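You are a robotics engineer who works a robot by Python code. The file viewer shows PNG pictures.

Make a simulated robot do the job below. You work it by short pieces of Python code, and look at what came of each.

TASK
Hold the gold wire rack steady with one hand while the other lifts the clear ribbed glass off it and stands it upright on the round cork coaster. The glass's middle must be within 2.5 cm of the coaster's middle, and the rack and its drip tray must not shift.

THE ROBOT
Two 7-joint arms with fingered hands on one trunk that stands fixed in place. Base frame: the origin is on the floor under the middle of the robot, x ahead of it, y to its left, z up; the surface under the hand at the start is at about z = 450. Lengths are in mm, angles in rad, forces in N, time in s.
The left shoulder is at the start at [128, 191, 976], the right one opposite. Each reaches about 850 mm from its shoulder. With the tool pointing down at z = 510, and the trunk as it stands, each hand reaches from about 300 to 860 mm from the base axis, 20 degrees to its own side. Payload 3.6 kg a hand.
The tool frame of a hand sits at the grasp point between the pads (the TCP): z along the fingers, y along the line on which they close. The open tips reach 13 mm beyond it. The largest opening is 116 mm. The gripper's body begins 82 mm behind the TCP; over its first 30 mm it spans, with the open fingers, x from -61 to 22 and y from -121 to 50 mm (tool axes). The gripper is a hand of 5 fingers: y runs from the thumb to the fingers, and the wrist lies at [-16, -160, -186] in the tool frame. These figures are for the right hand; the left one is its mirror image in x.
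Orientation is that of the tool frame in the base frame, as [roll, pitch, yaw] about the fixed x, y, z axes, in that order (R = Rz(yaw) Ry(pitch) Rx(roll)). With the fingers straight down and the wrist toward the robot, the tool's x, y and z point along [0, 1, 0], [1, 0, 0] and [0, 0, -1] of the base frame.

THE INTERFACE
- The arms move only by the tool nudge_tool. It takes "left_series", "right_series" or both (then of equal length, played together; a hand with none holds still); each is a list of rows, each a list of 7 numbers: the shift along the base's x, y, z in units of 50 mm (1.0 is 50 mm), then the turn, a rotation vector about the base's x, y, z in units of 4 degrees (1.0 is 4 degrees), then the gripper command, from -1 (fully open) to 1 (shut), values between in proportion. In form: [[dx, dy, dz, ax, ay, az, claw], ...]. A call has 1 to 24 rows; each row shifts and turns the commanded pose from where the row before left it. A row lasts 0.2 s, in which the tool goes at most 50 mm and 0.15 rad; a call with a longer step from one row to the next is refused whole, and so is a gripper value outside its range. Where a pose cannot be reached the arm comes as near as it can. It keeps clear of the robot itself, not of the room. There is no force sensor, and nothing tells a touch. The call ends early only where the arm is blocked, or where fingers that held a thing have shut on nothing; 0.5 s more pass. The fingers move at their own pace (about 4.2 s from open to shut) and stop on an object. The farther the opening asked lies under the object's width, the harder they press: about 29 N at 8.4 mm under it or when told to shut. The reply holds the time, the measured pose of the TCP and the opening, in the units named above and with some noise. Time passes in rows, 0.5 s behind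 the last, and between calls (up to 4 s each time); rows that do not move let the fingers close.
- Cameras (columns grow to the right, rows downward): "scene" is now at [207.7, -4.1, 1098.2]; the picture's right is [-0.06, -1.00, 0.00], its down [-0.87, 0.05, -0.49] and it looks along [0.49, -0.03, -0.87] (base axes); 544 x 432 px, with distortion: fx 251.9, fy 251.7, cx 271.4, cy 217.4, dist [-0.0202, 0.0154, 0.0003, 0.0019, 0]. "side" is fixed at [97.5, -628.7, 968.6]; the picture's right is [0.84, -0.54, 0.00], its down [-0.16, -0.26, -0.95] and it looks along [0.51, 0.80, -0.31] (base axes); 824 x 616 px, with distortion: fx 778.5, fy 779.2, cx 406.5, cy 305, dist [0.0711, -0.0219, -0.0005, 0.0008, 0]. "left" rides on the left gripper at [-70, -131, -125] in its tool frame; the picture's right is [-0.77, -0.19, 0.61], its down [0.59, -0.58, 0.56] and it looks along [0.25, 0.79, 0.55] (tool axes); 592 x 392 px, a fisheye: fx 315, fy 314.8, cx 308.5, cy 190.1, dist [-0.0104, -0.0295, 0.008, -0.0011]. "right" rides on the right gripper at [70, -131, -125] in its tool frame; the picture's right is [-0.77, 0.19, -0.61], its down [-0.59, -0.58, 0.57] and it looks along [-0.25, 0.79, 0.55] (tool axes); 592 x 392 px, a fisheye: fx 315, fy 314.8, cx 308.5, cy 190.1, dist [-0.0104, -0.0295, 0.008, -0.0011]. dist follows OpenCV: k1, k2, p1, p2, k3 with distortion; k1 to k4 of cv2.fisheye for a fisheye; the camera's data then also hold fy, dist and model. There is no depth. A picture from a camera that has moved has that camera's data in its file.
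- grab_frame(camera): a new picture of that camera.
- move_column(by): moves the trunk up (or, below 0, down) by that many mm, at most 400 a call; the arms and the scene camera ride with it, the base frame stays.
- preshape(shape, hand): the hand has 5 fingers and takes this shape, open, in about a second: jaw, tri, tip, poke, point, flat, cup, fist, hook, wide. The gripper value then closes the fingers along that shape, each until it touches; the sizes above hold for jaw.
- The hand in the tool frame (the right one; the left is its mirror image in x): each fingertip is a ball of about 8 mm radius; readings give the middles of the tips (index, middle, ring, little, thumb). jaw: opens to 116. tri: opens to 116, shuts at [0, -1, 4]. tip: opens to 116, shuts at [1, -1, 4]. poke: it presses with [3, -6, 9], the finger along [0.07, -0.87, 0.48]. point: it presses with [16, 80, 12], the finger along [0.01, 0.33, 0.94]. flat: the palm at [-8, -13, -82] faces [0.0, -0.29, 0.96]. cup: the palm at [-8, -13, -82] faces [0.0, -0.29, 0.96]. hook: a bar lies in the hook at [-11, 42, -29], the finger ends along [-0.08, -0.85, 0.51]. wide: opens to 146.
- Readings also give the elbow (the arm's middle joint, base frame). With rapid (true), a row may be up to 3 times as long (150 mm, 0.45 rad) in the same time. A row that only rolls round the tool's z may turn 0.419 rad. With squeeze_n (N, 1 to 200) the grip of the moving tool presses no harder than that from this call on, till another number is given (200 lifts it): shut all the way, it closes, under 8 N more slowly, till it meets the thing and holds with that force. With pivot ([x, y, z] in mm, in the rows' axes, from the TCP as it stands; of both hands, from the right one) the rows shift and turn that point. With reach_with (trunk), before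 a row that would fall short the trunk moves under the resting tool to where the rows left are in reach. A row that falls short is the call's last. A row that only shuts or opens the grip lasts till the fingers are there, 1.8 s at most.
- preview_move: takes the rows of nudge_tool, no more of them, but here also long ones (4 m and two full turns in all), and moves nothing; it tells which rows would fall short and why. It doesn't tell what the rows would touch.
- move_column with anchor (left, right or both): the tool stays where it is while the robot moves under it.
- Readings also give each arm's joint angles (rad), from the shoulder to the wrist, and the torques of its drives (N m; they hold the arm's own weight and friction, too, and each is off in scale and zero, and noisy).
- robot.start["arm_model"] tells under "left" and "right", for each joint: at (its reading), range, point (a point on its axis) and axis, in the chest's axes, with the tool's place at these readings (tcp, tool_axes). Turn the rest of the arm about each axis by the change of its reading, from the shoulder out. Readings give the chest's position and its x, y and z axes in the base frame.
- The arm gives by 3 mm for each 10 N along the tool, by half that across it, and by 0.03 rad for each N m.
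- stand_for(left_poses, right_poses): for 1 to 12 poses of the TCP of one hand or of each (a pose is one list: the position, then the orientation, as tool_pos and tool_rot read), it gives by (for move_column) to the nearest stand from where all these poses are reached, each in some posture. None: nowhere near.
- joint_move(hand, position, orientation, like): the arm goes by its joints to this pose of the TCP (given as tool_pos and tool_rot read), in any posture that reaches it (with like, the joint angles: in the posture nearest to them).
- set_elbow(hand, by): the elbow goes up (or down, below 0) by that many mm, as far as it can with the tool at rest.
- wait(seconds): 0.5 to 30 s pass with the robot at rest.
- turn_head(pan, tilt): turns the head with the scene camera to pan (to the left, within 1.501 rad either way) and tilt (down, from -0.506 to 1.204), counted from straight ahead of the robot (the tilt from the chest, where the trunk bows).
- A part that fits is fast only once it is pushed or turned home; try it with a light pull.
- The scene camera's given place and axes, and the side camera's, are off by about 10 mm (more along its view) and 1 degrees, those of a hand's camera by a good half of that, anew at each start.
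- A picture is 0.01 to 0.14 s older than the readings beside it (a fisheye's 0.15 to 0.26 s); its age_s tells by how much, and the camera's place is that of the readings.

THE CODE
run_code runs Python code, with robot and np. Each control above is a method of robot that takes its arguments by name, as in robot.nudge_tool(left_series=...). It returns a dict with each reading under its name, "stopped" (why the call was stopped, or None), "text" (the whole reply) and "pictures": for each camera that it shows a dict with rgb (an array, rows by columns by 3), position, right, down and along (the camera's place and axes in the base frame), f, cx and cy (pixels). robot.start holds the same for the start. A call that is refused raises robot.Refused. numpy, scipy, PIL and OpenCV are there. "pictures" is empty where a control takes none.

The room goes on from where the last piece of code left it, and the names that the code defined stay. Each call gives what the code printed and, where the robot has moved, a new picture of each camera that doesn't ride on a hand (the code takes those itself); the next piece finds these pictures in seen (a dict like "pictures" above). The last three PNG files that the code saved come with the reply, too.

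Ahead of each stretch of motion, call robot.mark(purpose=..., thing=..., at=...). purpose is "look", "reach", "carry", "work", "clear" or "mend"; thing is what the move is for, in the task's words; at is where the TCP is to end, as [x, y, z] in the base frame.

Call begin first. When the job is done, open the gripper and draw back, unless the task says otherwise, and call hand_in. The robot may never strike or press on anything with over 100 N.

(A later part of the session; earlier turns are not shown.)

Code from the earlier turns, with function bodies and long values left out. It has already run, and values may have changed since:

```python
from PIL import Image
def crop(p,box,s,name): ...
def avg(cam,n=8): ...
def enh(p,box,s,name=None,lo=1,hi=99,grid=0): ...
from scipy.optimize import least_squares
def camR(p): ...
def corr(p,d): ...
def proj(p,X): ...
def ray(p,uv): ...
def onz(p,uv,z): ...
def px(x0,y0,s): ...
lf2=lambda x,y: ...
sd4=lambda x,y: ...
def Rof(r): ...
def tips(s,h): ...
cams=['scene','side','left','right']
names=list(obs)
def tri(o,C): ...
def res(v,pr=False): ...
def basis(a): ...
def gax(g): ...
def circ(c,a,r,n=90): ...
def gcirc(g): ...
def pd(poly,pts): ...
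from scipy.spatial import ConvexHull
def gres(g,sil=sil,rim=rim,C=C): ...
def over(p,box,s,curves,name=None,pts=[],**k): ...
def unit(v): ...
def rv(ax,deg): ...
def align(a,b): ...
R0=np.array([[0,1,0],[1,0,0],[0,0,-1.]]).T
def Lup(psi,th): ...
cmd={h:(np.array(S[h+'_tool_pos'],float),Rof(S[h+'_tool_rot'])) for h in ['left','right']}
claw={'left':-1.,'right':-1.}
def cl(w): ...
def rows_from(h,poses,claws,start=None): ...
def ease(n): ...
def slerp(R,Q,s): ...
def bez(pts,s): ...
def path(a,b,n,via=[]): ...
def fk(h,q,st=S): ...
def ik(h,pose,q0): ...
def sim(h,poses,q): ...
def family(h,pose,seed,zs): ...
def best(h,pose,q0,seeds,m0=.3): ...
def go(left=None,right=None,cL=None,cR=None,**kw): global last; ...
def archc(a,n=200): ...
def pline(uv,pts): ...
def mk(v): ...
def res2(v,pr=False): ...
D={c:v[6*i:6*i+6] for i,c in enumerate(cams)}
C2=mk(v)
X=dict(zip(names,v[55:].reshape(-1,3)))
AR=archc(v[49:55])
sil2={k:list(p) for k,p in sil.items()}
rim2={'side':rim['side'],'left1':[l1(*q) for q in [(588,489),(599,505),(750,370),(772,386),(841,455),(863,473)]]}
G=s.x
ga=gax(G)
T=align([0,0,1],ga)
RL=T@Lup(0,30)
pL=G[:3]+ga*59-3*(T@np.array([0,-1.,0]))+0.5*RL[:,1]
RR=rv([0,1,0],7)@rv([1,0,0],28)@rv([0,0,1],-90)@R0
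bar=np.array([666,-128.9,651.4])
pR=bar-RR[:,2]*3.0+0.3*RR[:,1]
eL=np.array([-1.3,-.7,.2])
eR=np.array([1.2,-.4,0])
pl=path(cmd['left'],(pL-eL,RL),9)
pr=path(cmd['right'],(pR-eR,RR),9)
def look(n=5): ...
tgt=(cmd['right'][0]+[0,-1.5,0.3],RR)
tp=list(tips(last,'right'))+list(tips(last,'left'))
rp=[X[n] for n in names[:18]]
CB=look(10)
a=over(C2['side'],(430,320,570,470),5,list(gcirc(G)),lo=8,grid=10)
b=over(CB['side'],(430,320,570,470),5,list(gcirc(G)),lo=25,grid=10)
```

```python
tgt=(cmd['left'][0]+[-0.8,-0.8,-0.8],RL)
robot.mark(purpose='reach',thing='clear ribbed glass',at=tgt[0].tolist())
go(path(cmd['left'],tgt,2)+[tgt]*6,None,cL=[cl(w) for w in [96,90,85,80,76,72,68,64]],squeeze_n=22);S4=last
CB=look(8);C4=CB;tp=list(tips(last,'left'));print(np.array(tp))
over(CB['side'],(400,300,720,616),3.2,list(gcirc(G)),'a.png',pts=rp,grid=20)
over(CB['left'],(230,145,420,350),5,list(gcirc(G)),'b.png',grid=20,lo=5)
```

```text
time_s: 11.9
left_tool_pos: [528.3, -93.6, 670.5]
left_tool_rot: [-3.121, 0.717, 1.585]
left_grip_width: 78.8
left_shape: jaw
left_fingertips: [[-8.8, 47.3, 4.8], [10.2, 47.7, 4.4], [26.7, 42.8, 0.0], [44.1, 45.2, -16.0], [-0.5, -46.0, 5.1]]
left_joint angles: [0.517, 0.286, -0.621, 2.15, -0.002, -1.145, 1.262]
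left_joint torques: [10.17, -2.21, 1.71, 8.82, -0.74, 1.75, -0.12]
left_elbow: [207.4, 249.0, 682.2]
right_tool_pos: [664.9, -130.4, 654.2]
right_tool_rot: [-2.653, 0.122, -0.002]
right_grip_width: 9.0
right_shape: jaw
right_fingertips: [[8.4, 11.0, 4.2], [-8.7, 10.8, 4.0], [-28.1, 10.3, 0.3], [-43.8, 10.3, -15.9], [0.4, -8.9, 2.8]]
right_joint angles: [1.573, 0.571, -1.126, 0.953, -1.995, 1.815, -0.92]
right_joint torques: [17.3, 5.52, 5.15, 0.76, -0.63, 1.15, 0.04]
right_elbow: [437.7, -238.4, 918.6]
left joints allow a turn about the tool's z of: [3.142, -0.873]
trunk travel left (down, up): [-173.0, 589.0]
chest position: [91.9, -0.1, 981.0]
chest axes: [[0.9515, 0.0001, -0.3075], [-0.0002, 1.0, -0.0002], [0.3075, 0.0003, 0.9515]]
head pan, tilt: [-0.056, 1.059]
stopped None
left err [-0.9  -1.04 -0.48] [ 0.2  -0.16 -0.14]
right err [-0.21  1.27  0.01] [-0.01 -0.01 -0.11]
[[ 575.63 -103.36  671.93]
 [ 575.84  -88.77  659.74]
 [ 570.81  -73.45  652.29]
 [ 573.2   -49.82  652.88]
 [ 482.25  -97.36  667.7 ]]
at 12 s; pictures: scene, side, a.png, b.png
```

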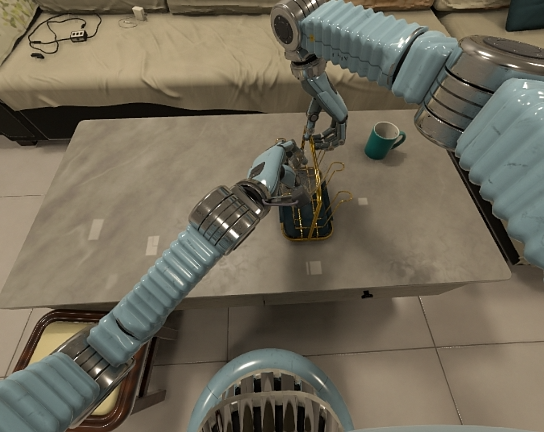

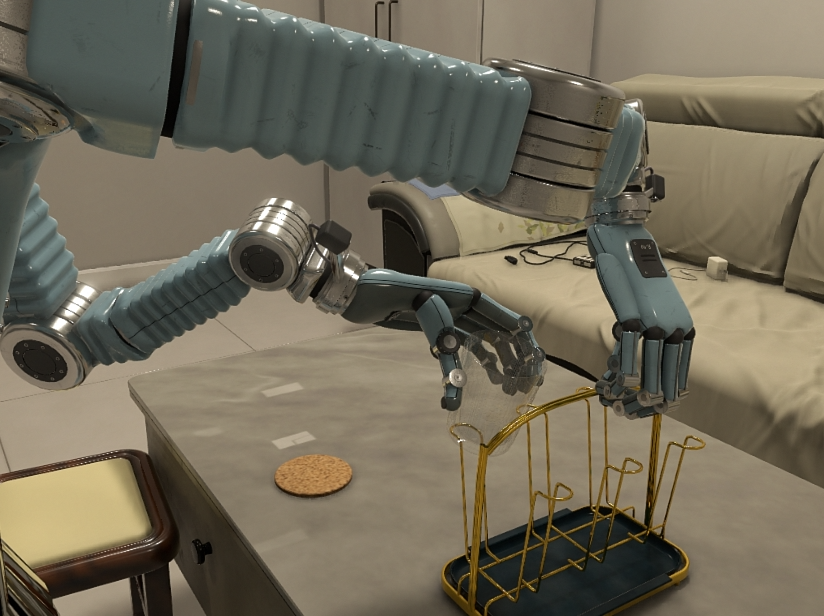

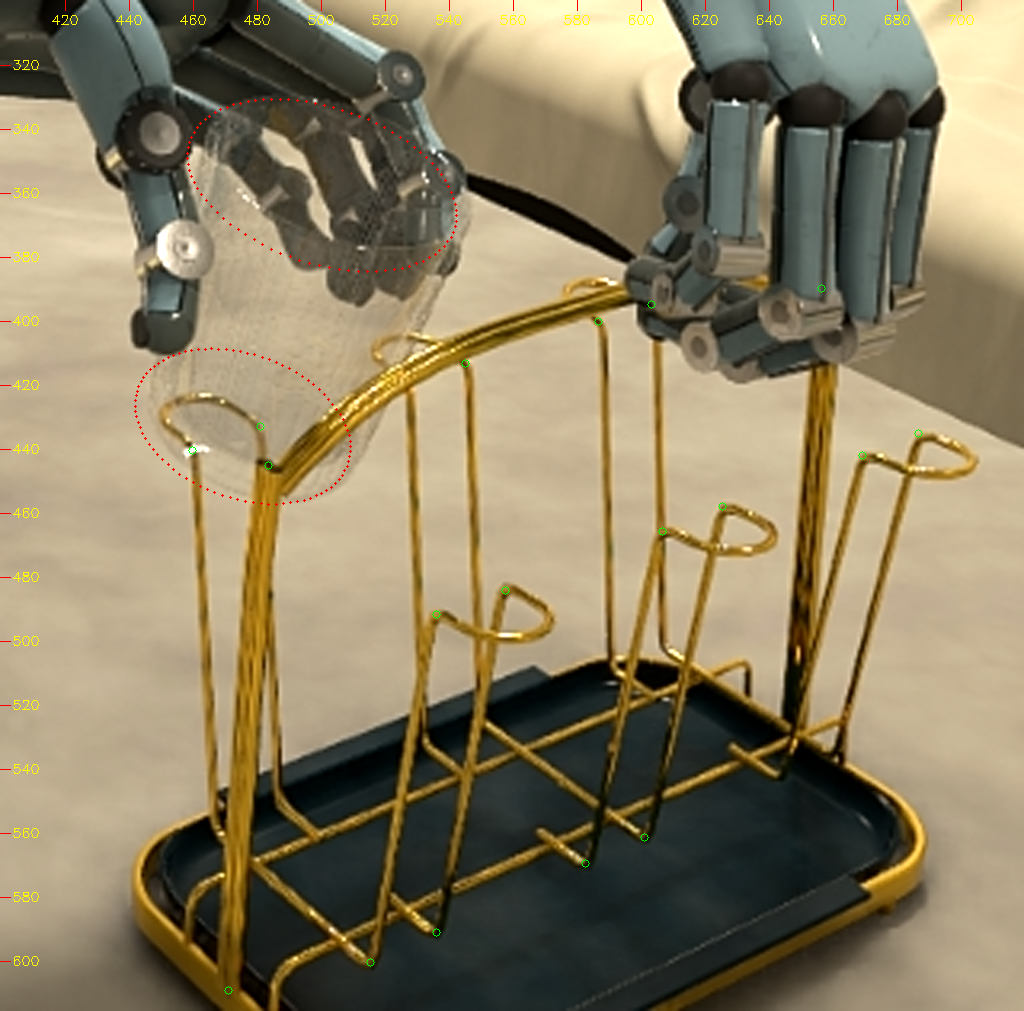

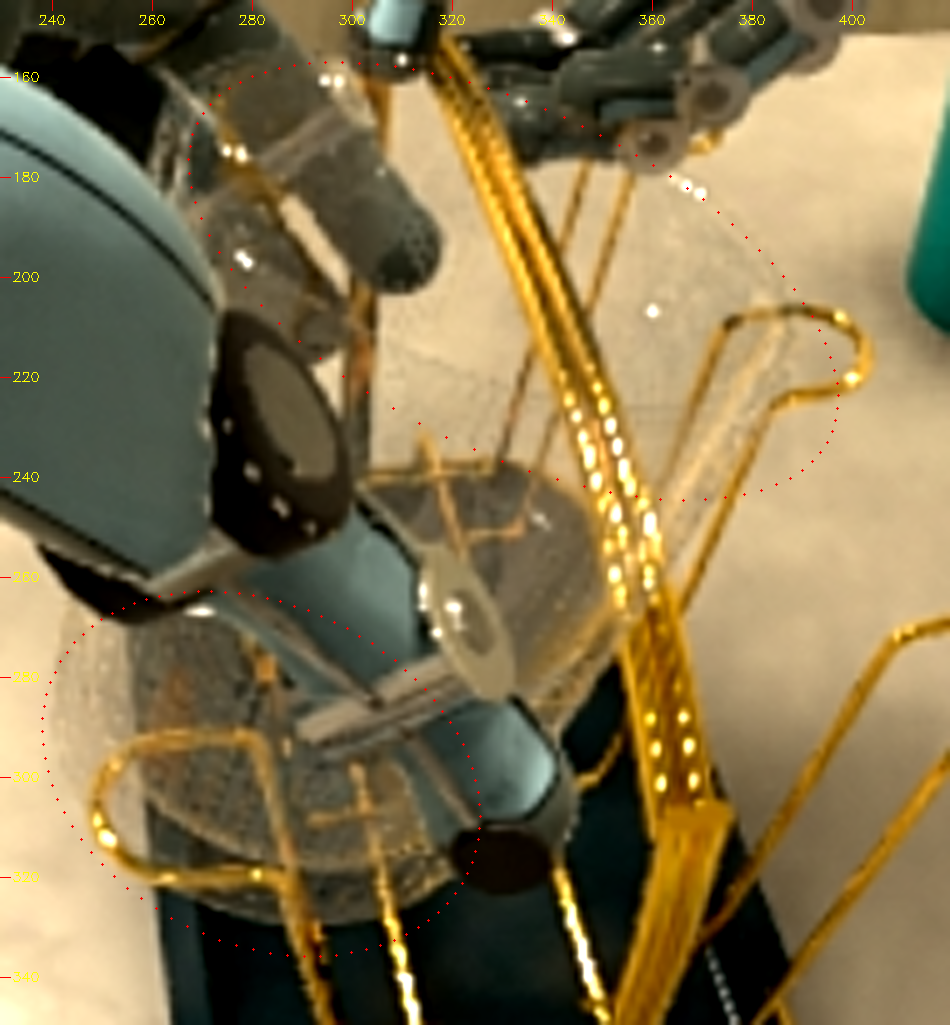

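```python
up=(cmd['left'][0]+[0,14,36],RL)
robot.mark(purpose='carry',thing='clear ribbed glass',at=[473,192,513])
go(path(cmd['left'],up,6,via=[cmd['left'][0]+[0,3,20]]));S5=last
CB=look(10);C5=CB
def carryG(g,a,b):
    Ra,Rb=Rof(a['left_tool_rot']),Rof(b['left_tool_rot']);g2=g.copy();g2[:3]=np.array(b['left_tool_pos'])+Rb@Ra.T@(g[:3]-a['left_tool_pos']);ax=Rb@Ra.T@gax(g);g2[3:5]=ax[:2]/ax[2];return g2
G5=carryG(G,S4,S5)
over(CB['side'],(410,270,570,440),6,list(gcirc(G5)),'a.png',pts=rp,grid=10,lo=10)
over(CB['left'],(230,145,420,350),5,list(gcirc(G5)),'b.png',grid=20,lo=15)
over(CB['right'],(300,270,520,392),5,list(gcirc(G5)),'c.png',grid=20,lo=5)
```

```text
time_s: 13.5
left_tool_pos: [529.2, -79.7, 706.9]
left_tool_rot: [-3.119, 0.72, 1.586]
left_grip_width: 78.8
left_shape: jaw
left_fingertips: [[-8.8, 47.3, 4.8], [10.2, 47.7, 4.4], [26.7, 42.8, 0.0], [44.1, 45.2, -16.0], [-0.5, -46.0, 5.1]]
left_joint angles: [0.562, 0.305, -0.56, 2.244, 0.077, -1.269, 1.241]
left_joint torques: [12.77, -2.82, 2.4, 9.07, -1.02, 1.97, -0.12]
left_elbow: [226.0, 251.8, 687.8]
right_tool_pos: [664.9, -130.6, 654.1]
right_tool_rot: [-2.653, 0.122, -0.002]
right_grip_width: 9.0
right_shape: jaw
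right_fingertips: [[8.4, 11.0, 4.2], [-8.7, 10.8, 4.0], [-28.1, 10.3, 0.3], [-43.8, 10.3, -15.9], [0.4, -8.9, 2.8]]
right_joint angles: [1.573, 0.571, -1.126, 0.953, -1.995, 1.815, -0.92]
right_joint torques: [17.8, 5.1, 4.95, 0.61, -0.61, 1.04, 0.03]
right_elbow: [437.7, -238.4, 918.6]
left joints allow a turn about the tool's z of: [3.316, -0.698]
trunk travel left (down, up): [-173.0, 589.0]
chest position: [92.0, -0.2, 981.0]
chest axes: [[0.9515, -0.0001, -0.3076], [0.0, 1.0, -0.0001], [0.3076, 0.0001, 0.9515]]
head pan, tilt: [-0.056, 1.059]
stopped None
left err [-0.   -1.14 -0.08] [ 0.03 -0.08 -0.16]
right err [-0.21  1.07 -0.09] [-0.01 -0.01 -0.11]
at 14 s; pictures: scene, side, a.png, b.png, c.png
```

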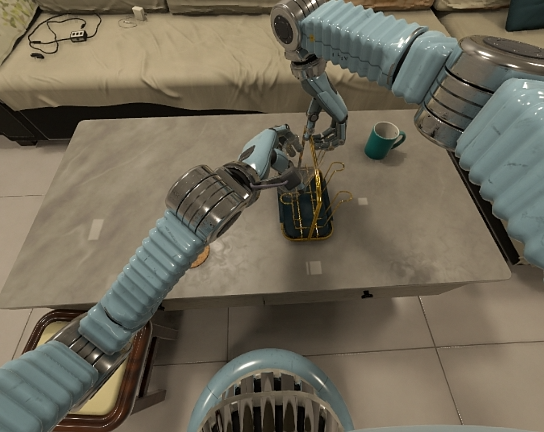

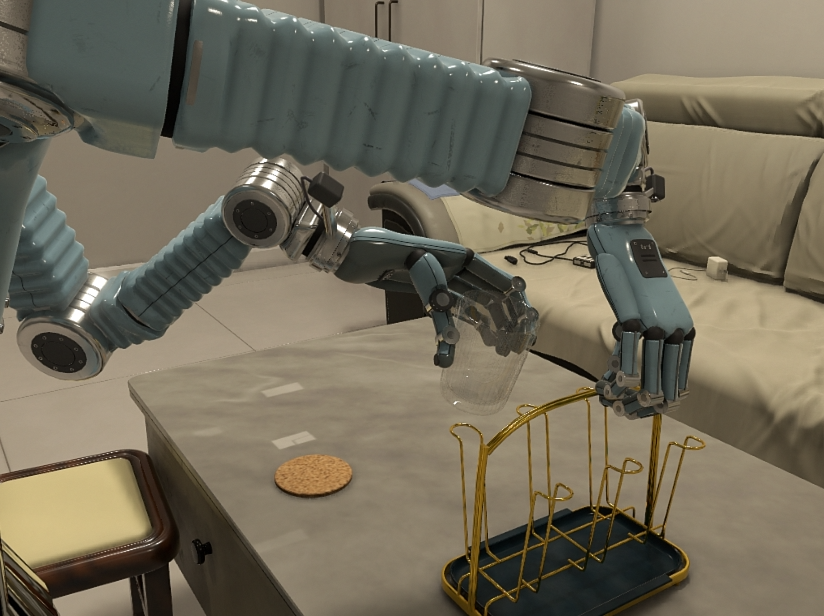

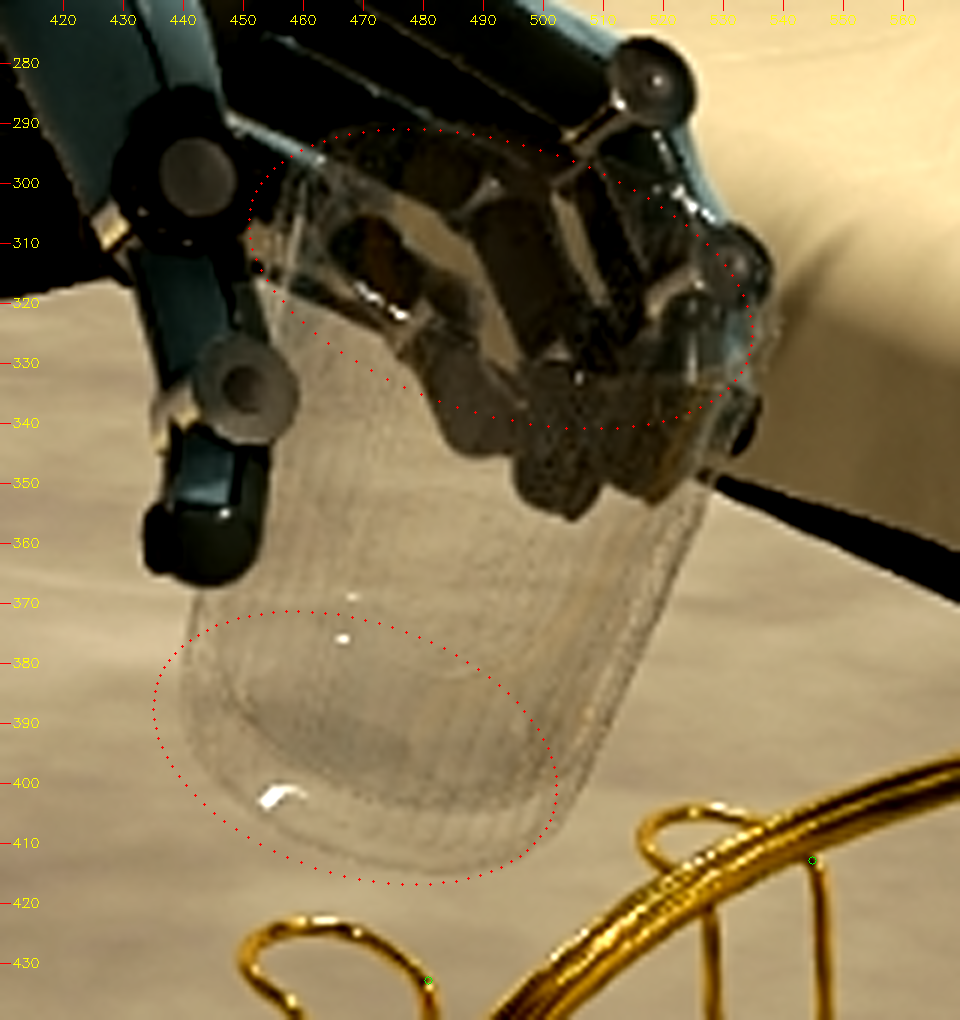

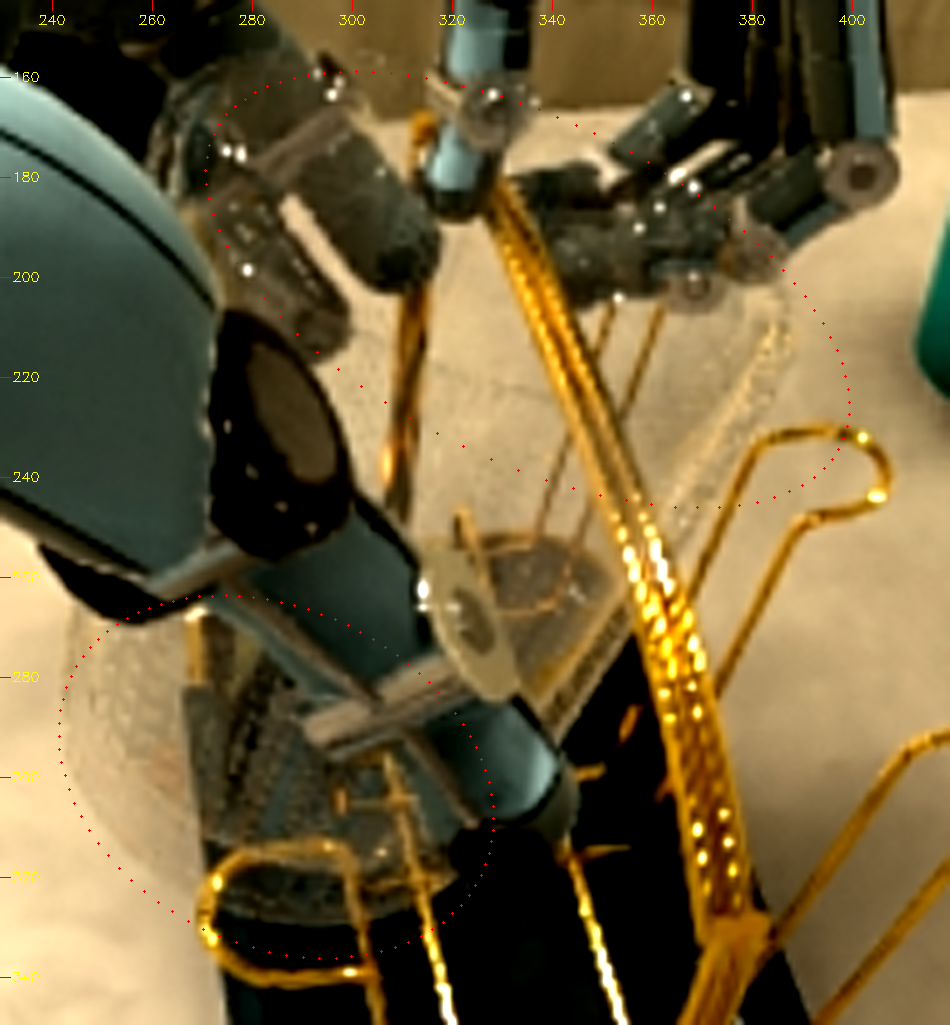

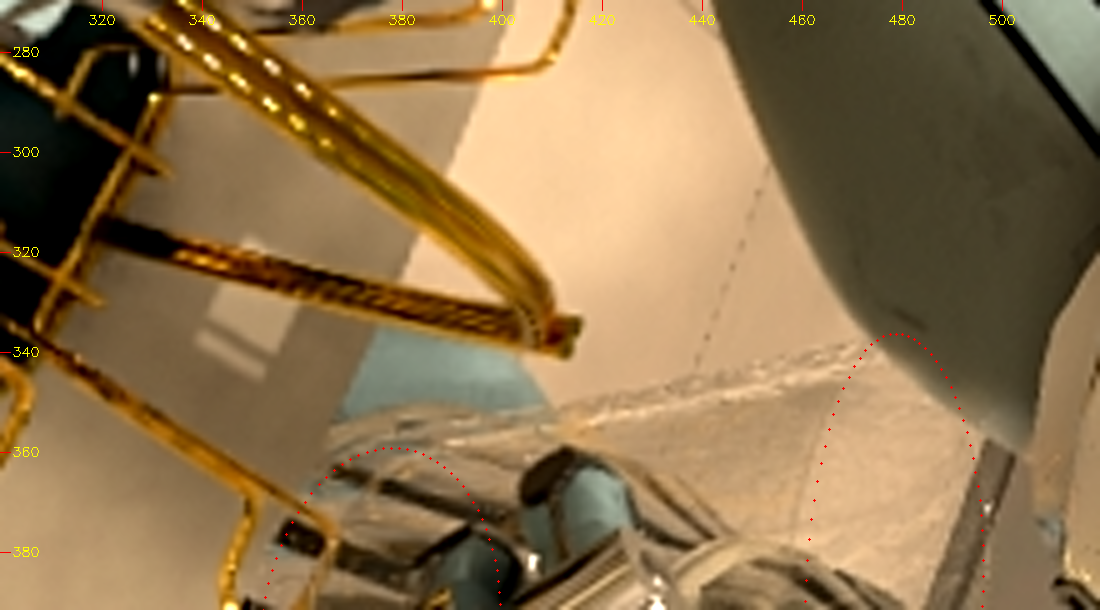

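```python
s5=px(410,270,6);l5=px(230,145,5);r5=px(300,270,5)
sil5={'side':[s5(*q) for q in [(192,600),(181,690),(186,750),(215,800),(270,835),(340,862),(430,875),(500,865),(550,842),(585,785),(640,655),(700,520),(778,330),(278,250)]],
'left':[l5(*q) for q in [(68,640),(63,710),(90,790),(150,858),(250,912),(340,925),(410,912),(560,738),(625,645),(720,480),(790,365),(797,335)]],
'right':[r5(*q) for q in [(560,404),(700,372),(850,340),(275,545),(258,600)]]}
rim5={'side':[s5(*q) for q in [(365,292),(400,315),(579,377),(660,380)]],
'left':[l5(*q) for q in [(228,151),(240,154),(678,178),(693,187),(330,85),(247,270),(440,367),(520,388),(640,408)]],
'right':[r5(*q) for q in [(988,509),(810,450),(795,520)]]}
def gpts(g,rr):
    a=gax(g);out=[circ(g[:3]+a*g[5],a,g[7])]
    for t in np.linspace(0,np.pi/2,5): out.append(circ(g[:3]+a*rr*(1-np.cos(t)),a,g[6]-rr+rr*np.sin(t)))
    return np.vstack(out)
def gres2(g,rr,sil,rim,C):
    r=[];Pn=gpts(g,rr);t=circ(g[:3]+gax(g)*(g[5]-.5),gax(g),g[7]-1)
    for c,p in sil.items():
        uv=proj(C[c],Pn);r+=list(pd(uv[ConvexHull(uv).vertices],np.array(p))*(1 if c in('side','scene') else .6))
    for c,p in rim.items(): r+=list(pd(proj(C[c],t),np.array(p))*(1 if c in('side','scene') else .6))
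    return np.array(r)
def f(w):
    Cc=dict(C5);Cc['right']=corr(C5['right'],np.r_[0,0,0,w[14:16],0]);Cc['left']=corr(C5['left'],np.r_[0,0,0,w[16:18],0])
    return np.r_[gres2(np.r_[w[:5],w[10:13]],w[13],sil2,rim2,C2),gres2(np.r_[w[5:10],w[10:13]],w[13],sil5,rim5,Cc),w[14:18]/.006,(proj(Cc['right'],X['nearpost'])[0]-r5(570,335))]
s=least_squares(f,np.r_[G[:5],G5[:5]+[4,0,2,0,0],G[5:],6,0,0,0,0],x_scale='jac',loss='soft_l1');w=s.x
print(w,np.abs(s.fun).mean());G5=np.r_[w[5:10],w[10:13]];RRAD=w[13];print(G5,gax(G5).round(3).tolist())
Rm=Rof(S5['left_tool_rot']);gb_t=Rm.T@(G5[:3]-S5['left_tool_pos']);ga_t=Rm.T@gax(G5);print(gb_t,ga_t.round(3).tolist())
for t in tips(S5,'left'):
    d=t-G5[:3];h=d@gax(G5);print(round(h,1),np.linalg.norm(d-h*gax(G5))-(G5[6]+(G5[7]-G5[6])*h/G5[5]))
over(C5['side'],(410,270,570,440),5,[gpts(G5,RRAD)[:180]],'a.png',grid=10,lo=10)
over(C5['left'],(230,145,420,350),4,[gpts(G5,RRAD)[:180]],'b.png',grid=20,lo=15)
```

```text
[527.67 -76.54 615.17   0.01  -0.34 530.95 -64.34 652.27   0.09  -0.28  96.22  26.26  39.75  -8.28  -0.    -0.01  -0.     0.  ] 0.6505478975304869
[530.95 -64.34 652.27   0.09  -0.28  96.22  26.26  39.75] [0.083, -0.271, 0.959]
[47.55  2.68 30.91] [-0.837, 0.066, -0.543]
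64.3 6.117145872420664
48.6 8.855332085613782
36.9 9.043945964916283
31.2 24.57692010100642
51.0 18.96232173364473
at 14 s; pictures: a.png, b.png
```

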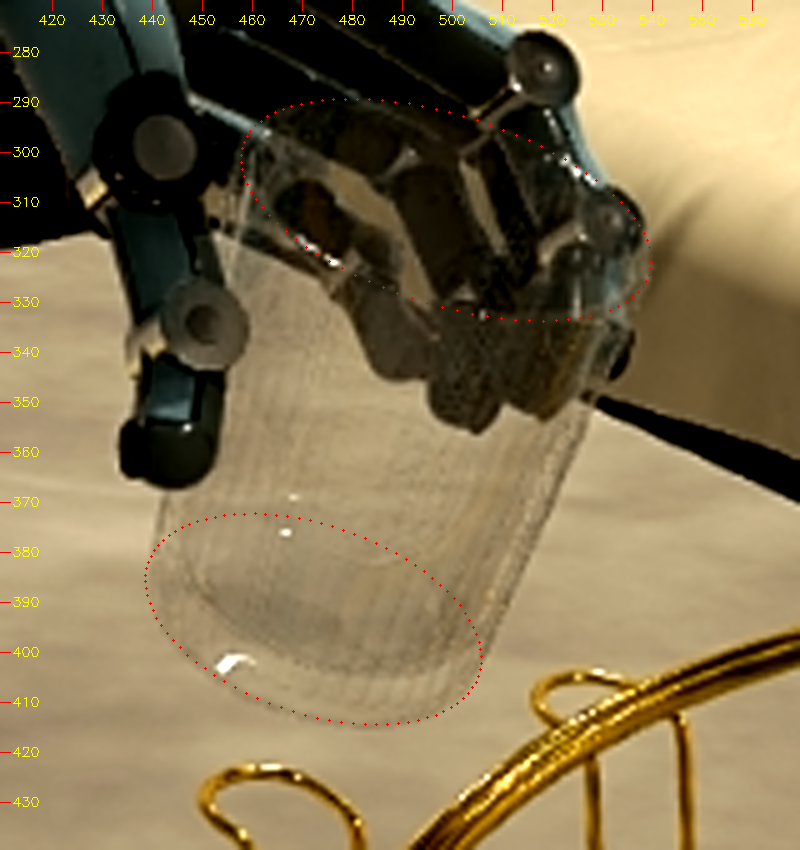

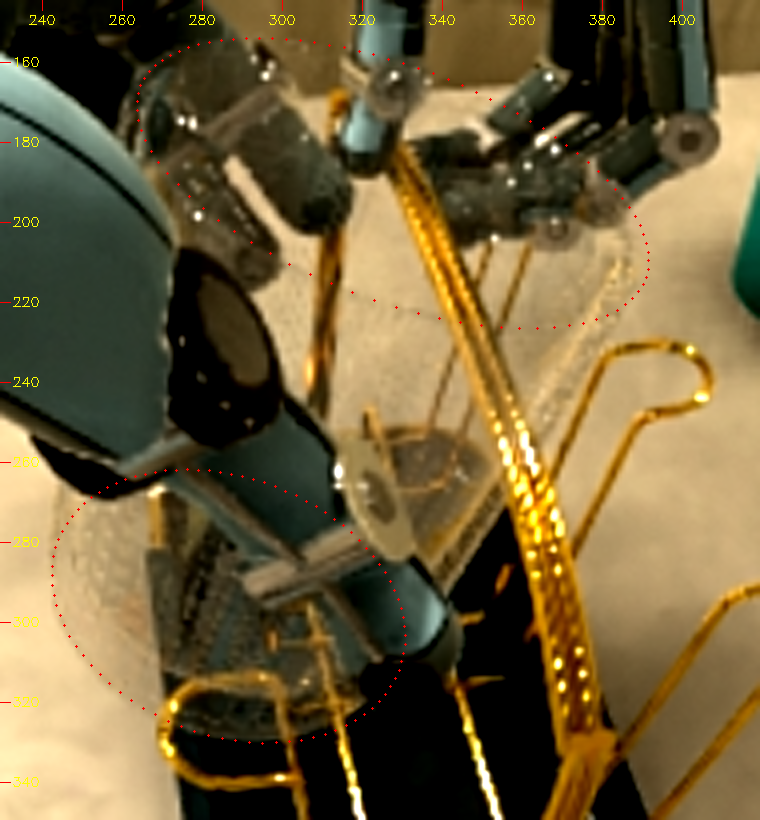

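```python
G5[6]=34.5
Rp=rv([0,0,1],5)@align(gax(G5),[0,0,1])@Rm
co=X['coaster'].copy();pP=co-Rp@gb_t;print(pP,Rp.T)
hov=(pP+[0,0,18],Rp)
pl=path(cmd['left'],hov,20,via=[[515,70,722],pP+[0,0,130]])
print(min(np.linalg.norm(circ(p+R@gb_t,R@ga_t,35)-np.array([522,-48,619]),axis=1).min() for p,R in pl))
r=robot.preview_move(left_series=rows_from('left',pl+[(pP,Rp)],[claw['left']]*21));print(r['text'])
if r['text'].startswith('every row'):
    robot.mark(purpose='carry',thing='clear ribbed glass',at=pP.tolist())
    go(pl);S6=last
    CB=look(10);C6=CB;G6=carryG(G5,S5,S6);print(G6)
    cc=circ(co,[0,0,1],48)
    over(CB['side'],(240,350,390,510),6,list(gcirc(G6))+[cc],'a.png',grid=10,lo=10)
    over(CB['left'],(200,145,420,380),4.5,list(gcirc(G6))+[cc],'b.png',grid=20,lo=15)
    over(CB['scene'],(140,205,230,290),10,list(gcirc(G6))+[cc],'c.png',grid=10,lo=5)
```

```text
[466.56 188.9  510.35] [[ 0.    0.55 -0.84]
 [ 0.99  0.09  0.07]
 [ 0.12 -0.83 -0.54]]
26.839553881916554
every row is in reach
left fingertips at the last pose, as now bent (base frame): [[514.0, 184.0, 519.0], [514.0, 195.0, 504.0], [509.0, 207.0, 491.0], [509.0, 230.0, 486.0], [421.0, 180.0, 505.0]]
time_s: 18.0
left_tool_pos: [466.2, 190.1, 528.5]
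left_tool_rot: [3.026, 0.993, 1.572]
left_grip_width: 79.3
left_shape: jaw
left_fingertips: [[-8.3, 48.4, 5.1], [10.3, 46.4, 3.6], [27.5, 42.5, 0.0], [44.1, 45.2, -16.0], [-0.9, -45.9, 6.2]]
left_joint angles: [0.012, 0.953, -0.529, 1.738, 0.675, 0.255, 1.079]
left_joint torques: [3.87, 8.93, 4.32, 7.74, -0.03, 2.28, -0.16]
left_elbow: [81.7, 436.6, 783.7]
right_tool_pos: [664.7, -130.7, 654.3]
right_tool_rot: [-2.653, 0.122, -0.002]
right_grip_width: 8.5
right_shape: jaw
right_fingertips: [[8.4, 11.0, 4.2], [-8.7, 10.8, 4.0], [-28.1, 10.3, 0.3], [-43.8, 10.3, -15.9], [0.8, -9.7, 2.7]]
right_joint angles: [1.573, 0.571, -1.126, 0.955, -1.995, 1.817, -0.92]
right_joint torques: [17.84, 4.82, 5.22, 0.79, -0.6, 0.8, 0.04]
right_elbow: [437.7, -238.4, 918.6]
left joints allow a turn about the tool's z of: [1.047, -3.142]
trunk travel left (down, up): [-173.0, 589.0]
chest position: [91.9, 0.1, 981.0]
chest axes: [[0.9516, -0.0001, -0.3075], [-0.0001, 1.0, -0.0004], [0.3075, 0.0004, 0.9516]]
head pan, tilt: [-0.056, 1.059]
stopped None
left err [-0.36  1.2   0.15] [-0.08  0.18  0.21]
right err [-0.41  0.97  0.11] [-0.01 -0.01 -0.11]
[472.42 190.62 472.07   0.     0.    96.22  34.5   39.75]
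at 18 s; pictures: scene, side, a.png, b.png, c.png
```

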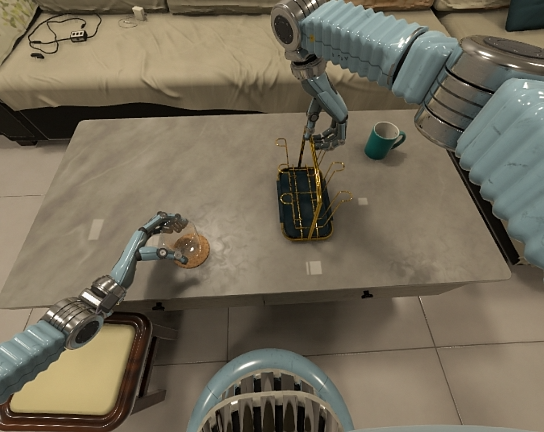

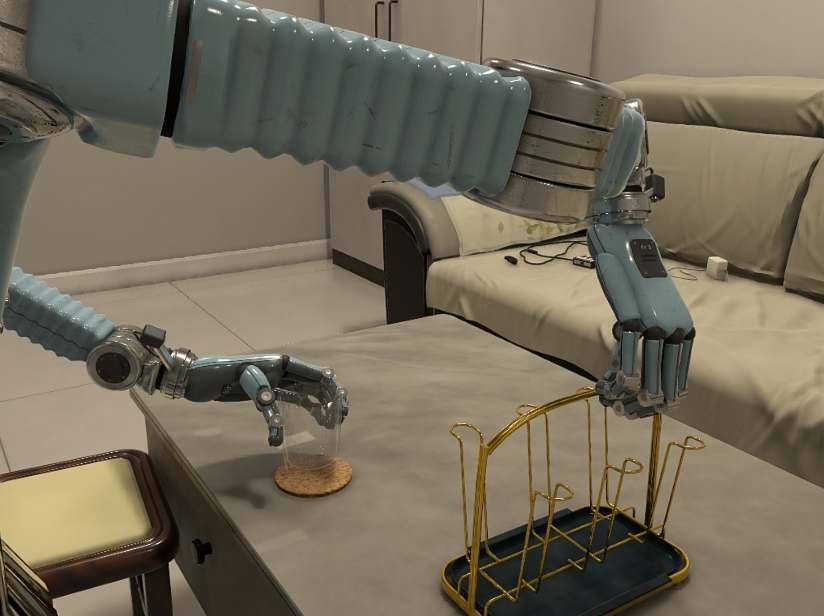

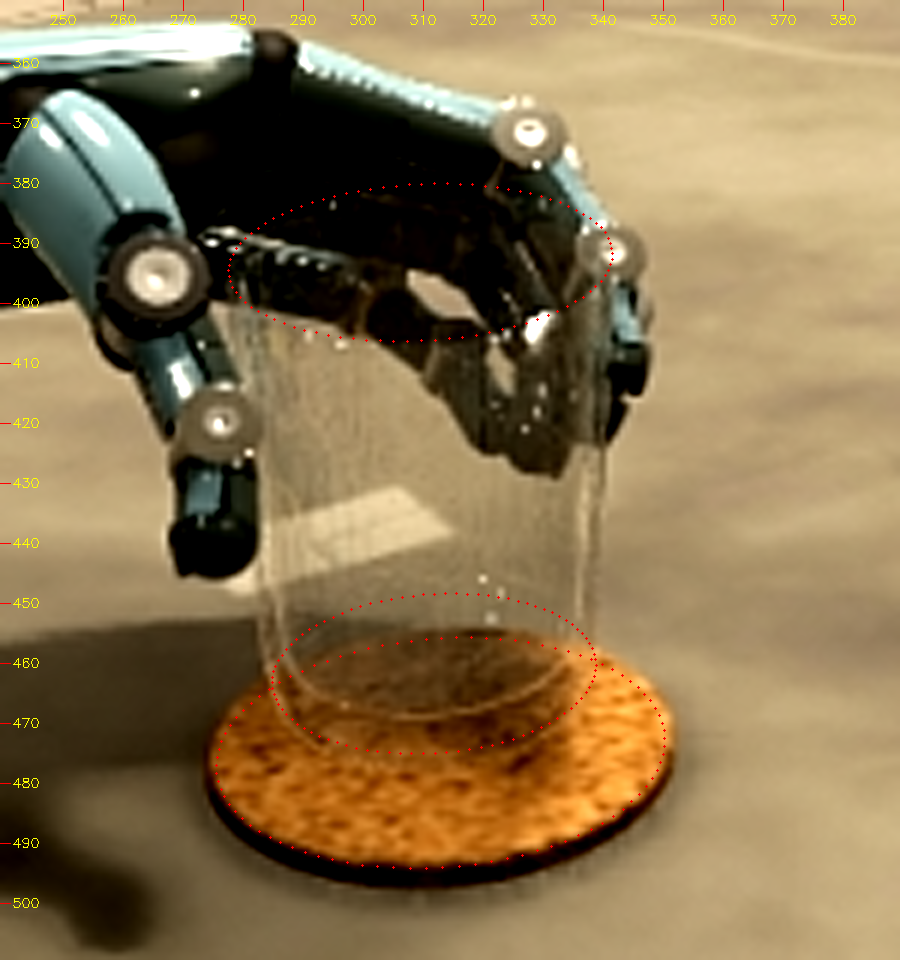

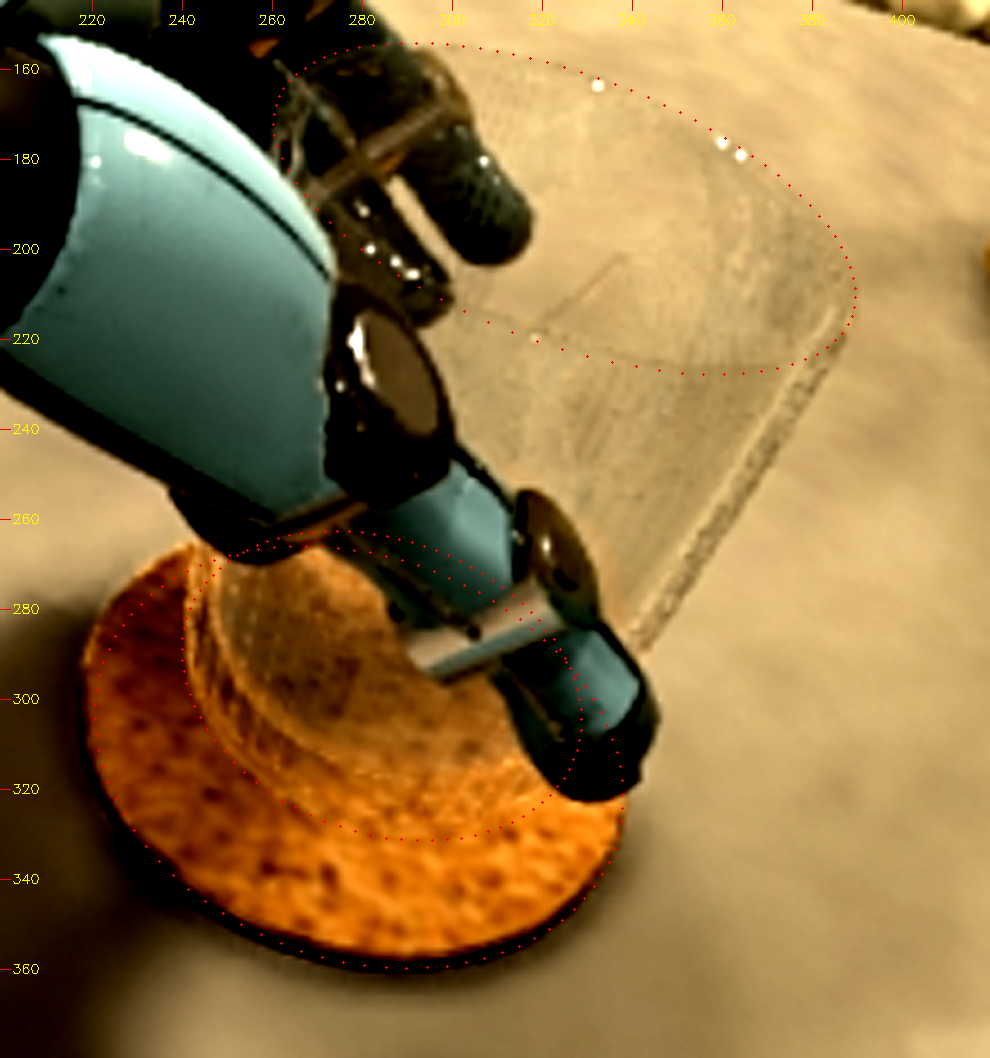

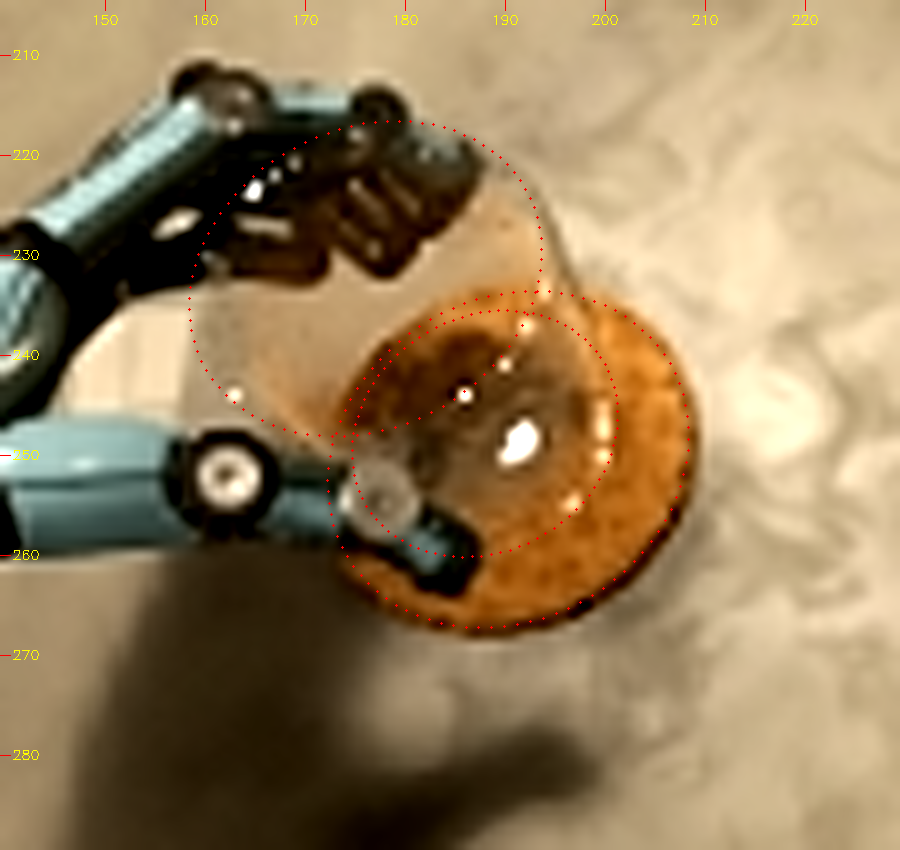

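```python
dn=(cmd['left'][0]+[1.2,-0.8,-18.5],Rp)
robot.mark(purpose='carry',thing='clear ribbed glass',at=dn[0].tolist())
go(path(cmd['left'],dn,6));S7=last
CB=look(8);C7=CB;G7=carryG(G5,S5,S7);print(G7)
over(CB['side'],(240,350,390,510),6,list(gcirc(G7))+[cc],'a.png',grid=10,lo=10)
over(CB['left'],(200,145,420,380),4.5,list(gcirc(G7))+[cc],'b.png',grid=20,lo=15)
```

```text
time_s: 19.6
left_tool_pos: [467.1, 188.4, 514.6]
left_tool_rot: [3.007, 0.994, 1.557]
left_grip_width: 79.1
left_shape: jaw
left_fingertips: [[-9.1, 48.1, 4.7], [10.3, 46.4, 3.6], [27.8, 41.6, -0.5], [44.1, 45.2, -16.0], [-2.3, -46.1, 5.9]]
left_joint angles: [0.047, 0.932, -0.572, 1.672, 0.66, 0.304, 1.087]
left_joint torques: [1.38, 8.01, 2.19, 3.41, -0.38, -0.38, -0.46]
left_elbow: [85.1, 433.9, 775.2]
right_tool_pos: [664.6, -130.7, 654.3]
right_tool_rot: [-2.656, 0.121, -0.001]
right_grip_width: 8.5
right_shape: jaw
right_fingertips: [[8.4, 11.0, 4.2], [-8.7, 10.8, 4.0], [-28.1, 10.3, 0.3], [-43.8, 10.3, -15.9], [0.8, -9.7, 2.7]]
right_joint angles: [1.573, 0.569, -1.126, 0.948, -1.995, 1.815, -0.922]
right_joint torques: [18.26, 4.93, 5.5, 1.07, -0.44, 0.89, 0.03]
right_elbow: [436.1, -234.9, 920.5]
left joints allow a turn about the tool's z of: [1.047, -2.967]
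trunk travel left (down, up): [-173.0, 589.0]
chest position: [91.3, -0.8, 981.0]
chest axes: [[0.9519, 0.0006, -0.3065], [-0.0006, 1.0, -0.0001], [0.3065, 0.0003, 0.9519]]
head pan, tilt: [-0.056, 1.059]
stopped None
left err [-0.66  0.3   4.75] [-0.14 -0.41  0.26]
right err [-0.51  0.97  0.11] [-0.18 -0.07 -0.04]
[473.91 188.86 458.24  -0.01   0.    96.22  34.5   39.75]
at 20 s; pictures: scene, side, a.png, b.png
```

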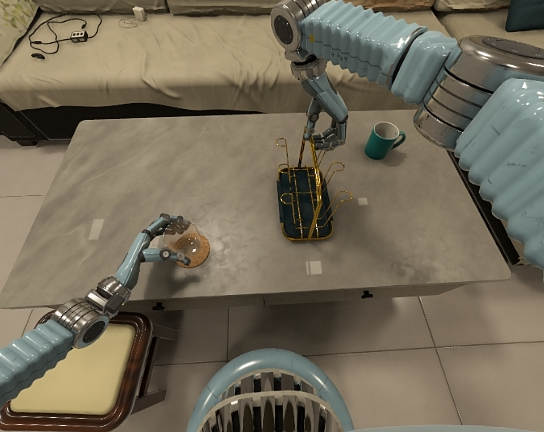

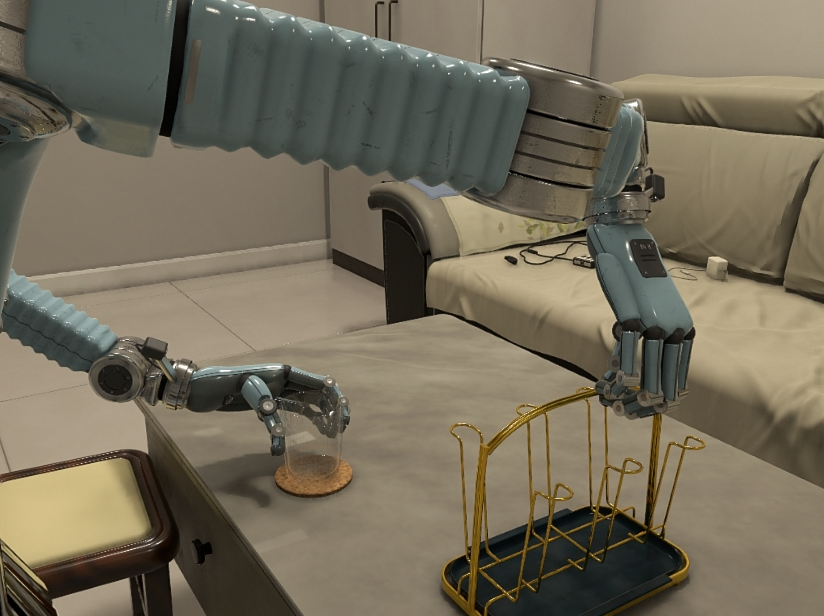

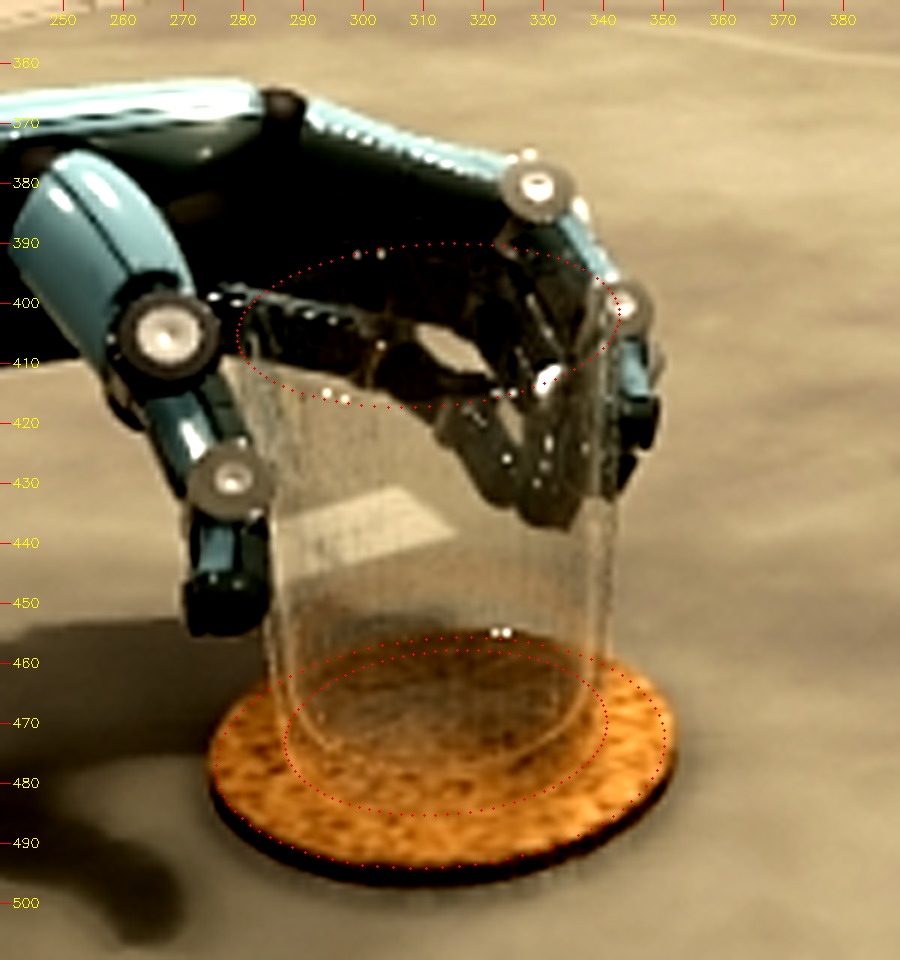

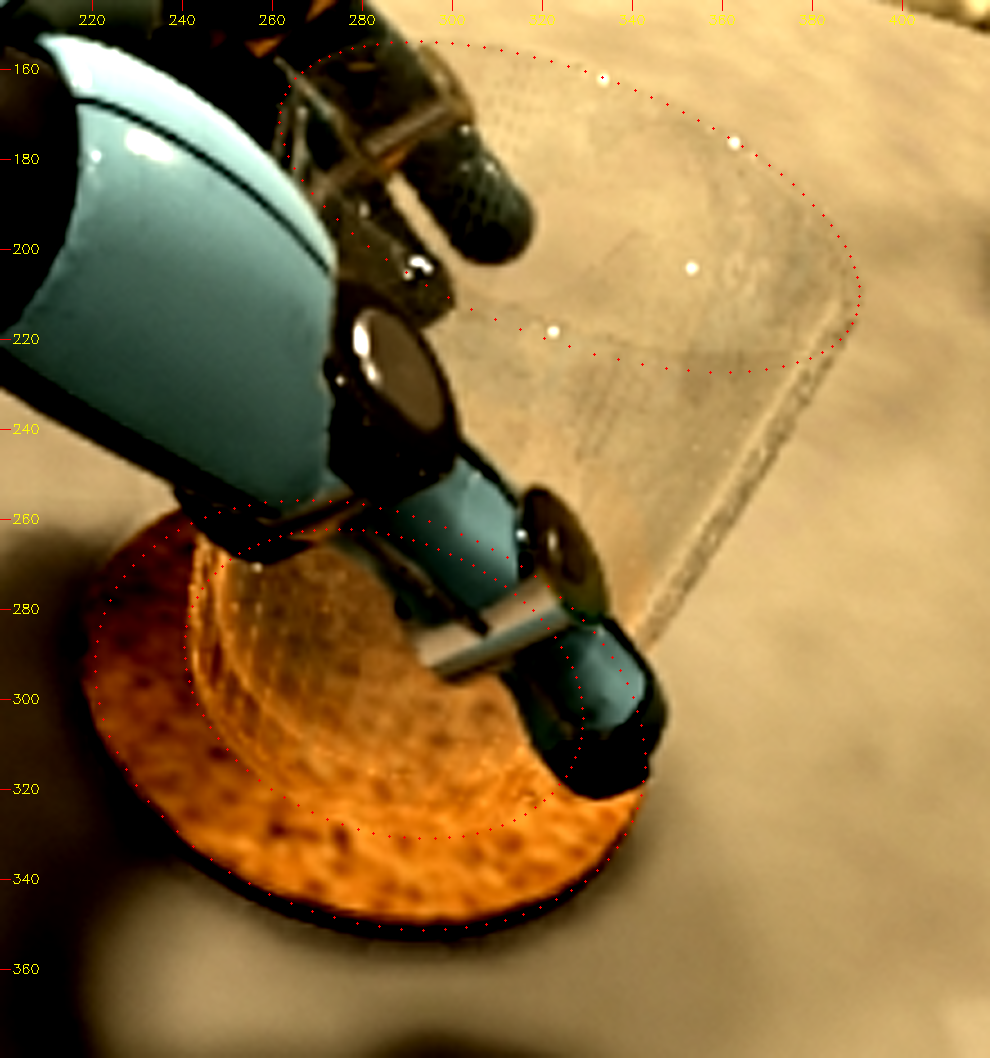

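```python
rest=(cmd['left'][0]+[0,0,4],Rp)
endL=(rest[0]+[-5,125,120],Rp)
pl=path(cmd['left'],rest,2)+[rest]*5+path(rest,endL,12,via=[rest[0]+[-8,85,40]]);pl+=[endL]*(24-len(pl))
cL=[cl(w) for w in [74,82,90,98,106,114,116]]+[-1]*17
endR=(cmd['right'][0]+[-10,-70,95],rv([1,0,0],8)@RR)
pr=[cmd['right']]*13+path(cmd['right'],endR,11,via=[cmd['right'][0]-RR[:,2]*70])
cR=[1]*8+[cl(w) for w in [8,14,20,26,32]]+[cl(w) for w in np.linspace(36,90,11)]
r=robot.preview_move(left_series=rows_from('left',pl,cL),right_series=rows_from('right',pr,cR));print(r['text'])
if r['text'].startswith('every row'):
    robot.mark(purpose='clear',thing='clear ribbed glass and gold wire rack',at=endL[0].tolist())
    go(pl,pr,cL,cR);S8=last
    CB=look(10);Gf=np.r_[co[:2],456,0,0,G5[5:]]
    over(CB['side'],(240,350,720,616),2.6,list(gcirc(Gf))+[cc],'a.png',pts=rp,grid=20,lo=3)
    over(CB['side'],(255,370,375,510),7,list(gcirc(Gf))+[cc],'b.png',grid=10,lo=3)
    over(CB['scene'],(140,110,360,290),5,list(gcirc(Gf))+[cc],'c.png',pts=rp,grid=20,lo=3)
```

```text
every row is in reach
left fingertips at the last pose, as now bent (base frame): [[510.0, 308.0, 643.0], [509.0, 319.0, 627.0], [504.0, 333.0, 614.0], [505.0, 354.0, 609.0], [417.0, 302.0, 630.0]]
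right fingertips at the last pose, as now bent (base frame): [[661.0, -208.0, 739.0], [644.0, -208.0, 741.0], [627.0, -211.0, 746.0], [612.0, -220.0, 762.0], [656.0, -192.0, 753.0]]
time_s: 26.1
left_tool_pos: [461.2, 312.0, 634.2]
left_tool_rot: [3.03, 0.99, 1.575]
left_grip_width: 107.1
left_shape: jaw
left_fingertips: [[-8.5, 64.6, 5.1], [9.2, 65.9, 3.7], [28.0, 66.0, -1.1], [44.8, 63.4, -17.7], [0.0, -65.9, 3.7]]
left_joint angles: [-0.194, 1.45, -0.38, 1.824, 0.812, 0.506, 1.335]
left_joint torques: [3.1, 12.65, 4.53, 3.41, 0.18, 1.72, -0.22]
left_elbow: [89.7, 500.1, 928.1]
right_tool_pos: [653.0, -201.0, 749.1]
right_tool_rot: [-2.51, 0.119, 0.015]
right_grip_width: 90.3
right_shape: jaw
right_fingertips: [[8.2, 52.8, 4.8], [-9.9, 52.5, 5.2], [-27.0, 52.8, 0.6], [-44.0, 56.6, -16.2], [0.8, -54.1, 3.5]]
right_joint angles: [1.66, 0.922, -1.148, 1.196, -1.714, 1.829, -0.984]
right_joint torques: [18.75, 5.11, 7.97, 0.42, -0.38, 0.43, 0.01]
right_elbow: [416.9, -330.2, 985.5]
left joints allow a turn about the tool's z of: [1.222, -2.967]
right joints allow a turn about the tool's z of: [0.349, -1.571]
trunk travel left (down, up): [-173.0, 589.0]
chest position: [92.2, 0.3, 981.4]
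chest axes: [[0.9514, 0.0, -0.3081], [0.0, 1.0, -0.0001], [0.3081, 0.0001, 0.9514]]
head pan, tilt: [-0.056, 1.059]
stopped None
left err [-1.56 -1.1   0.35] [0.1  0.31 0.19]
right err [-2.11  0.67 -0.09] [ 0.13 -0.11 -0.13]
at 48 s; pictures: scene, side, a.png, b.png, c.png
```

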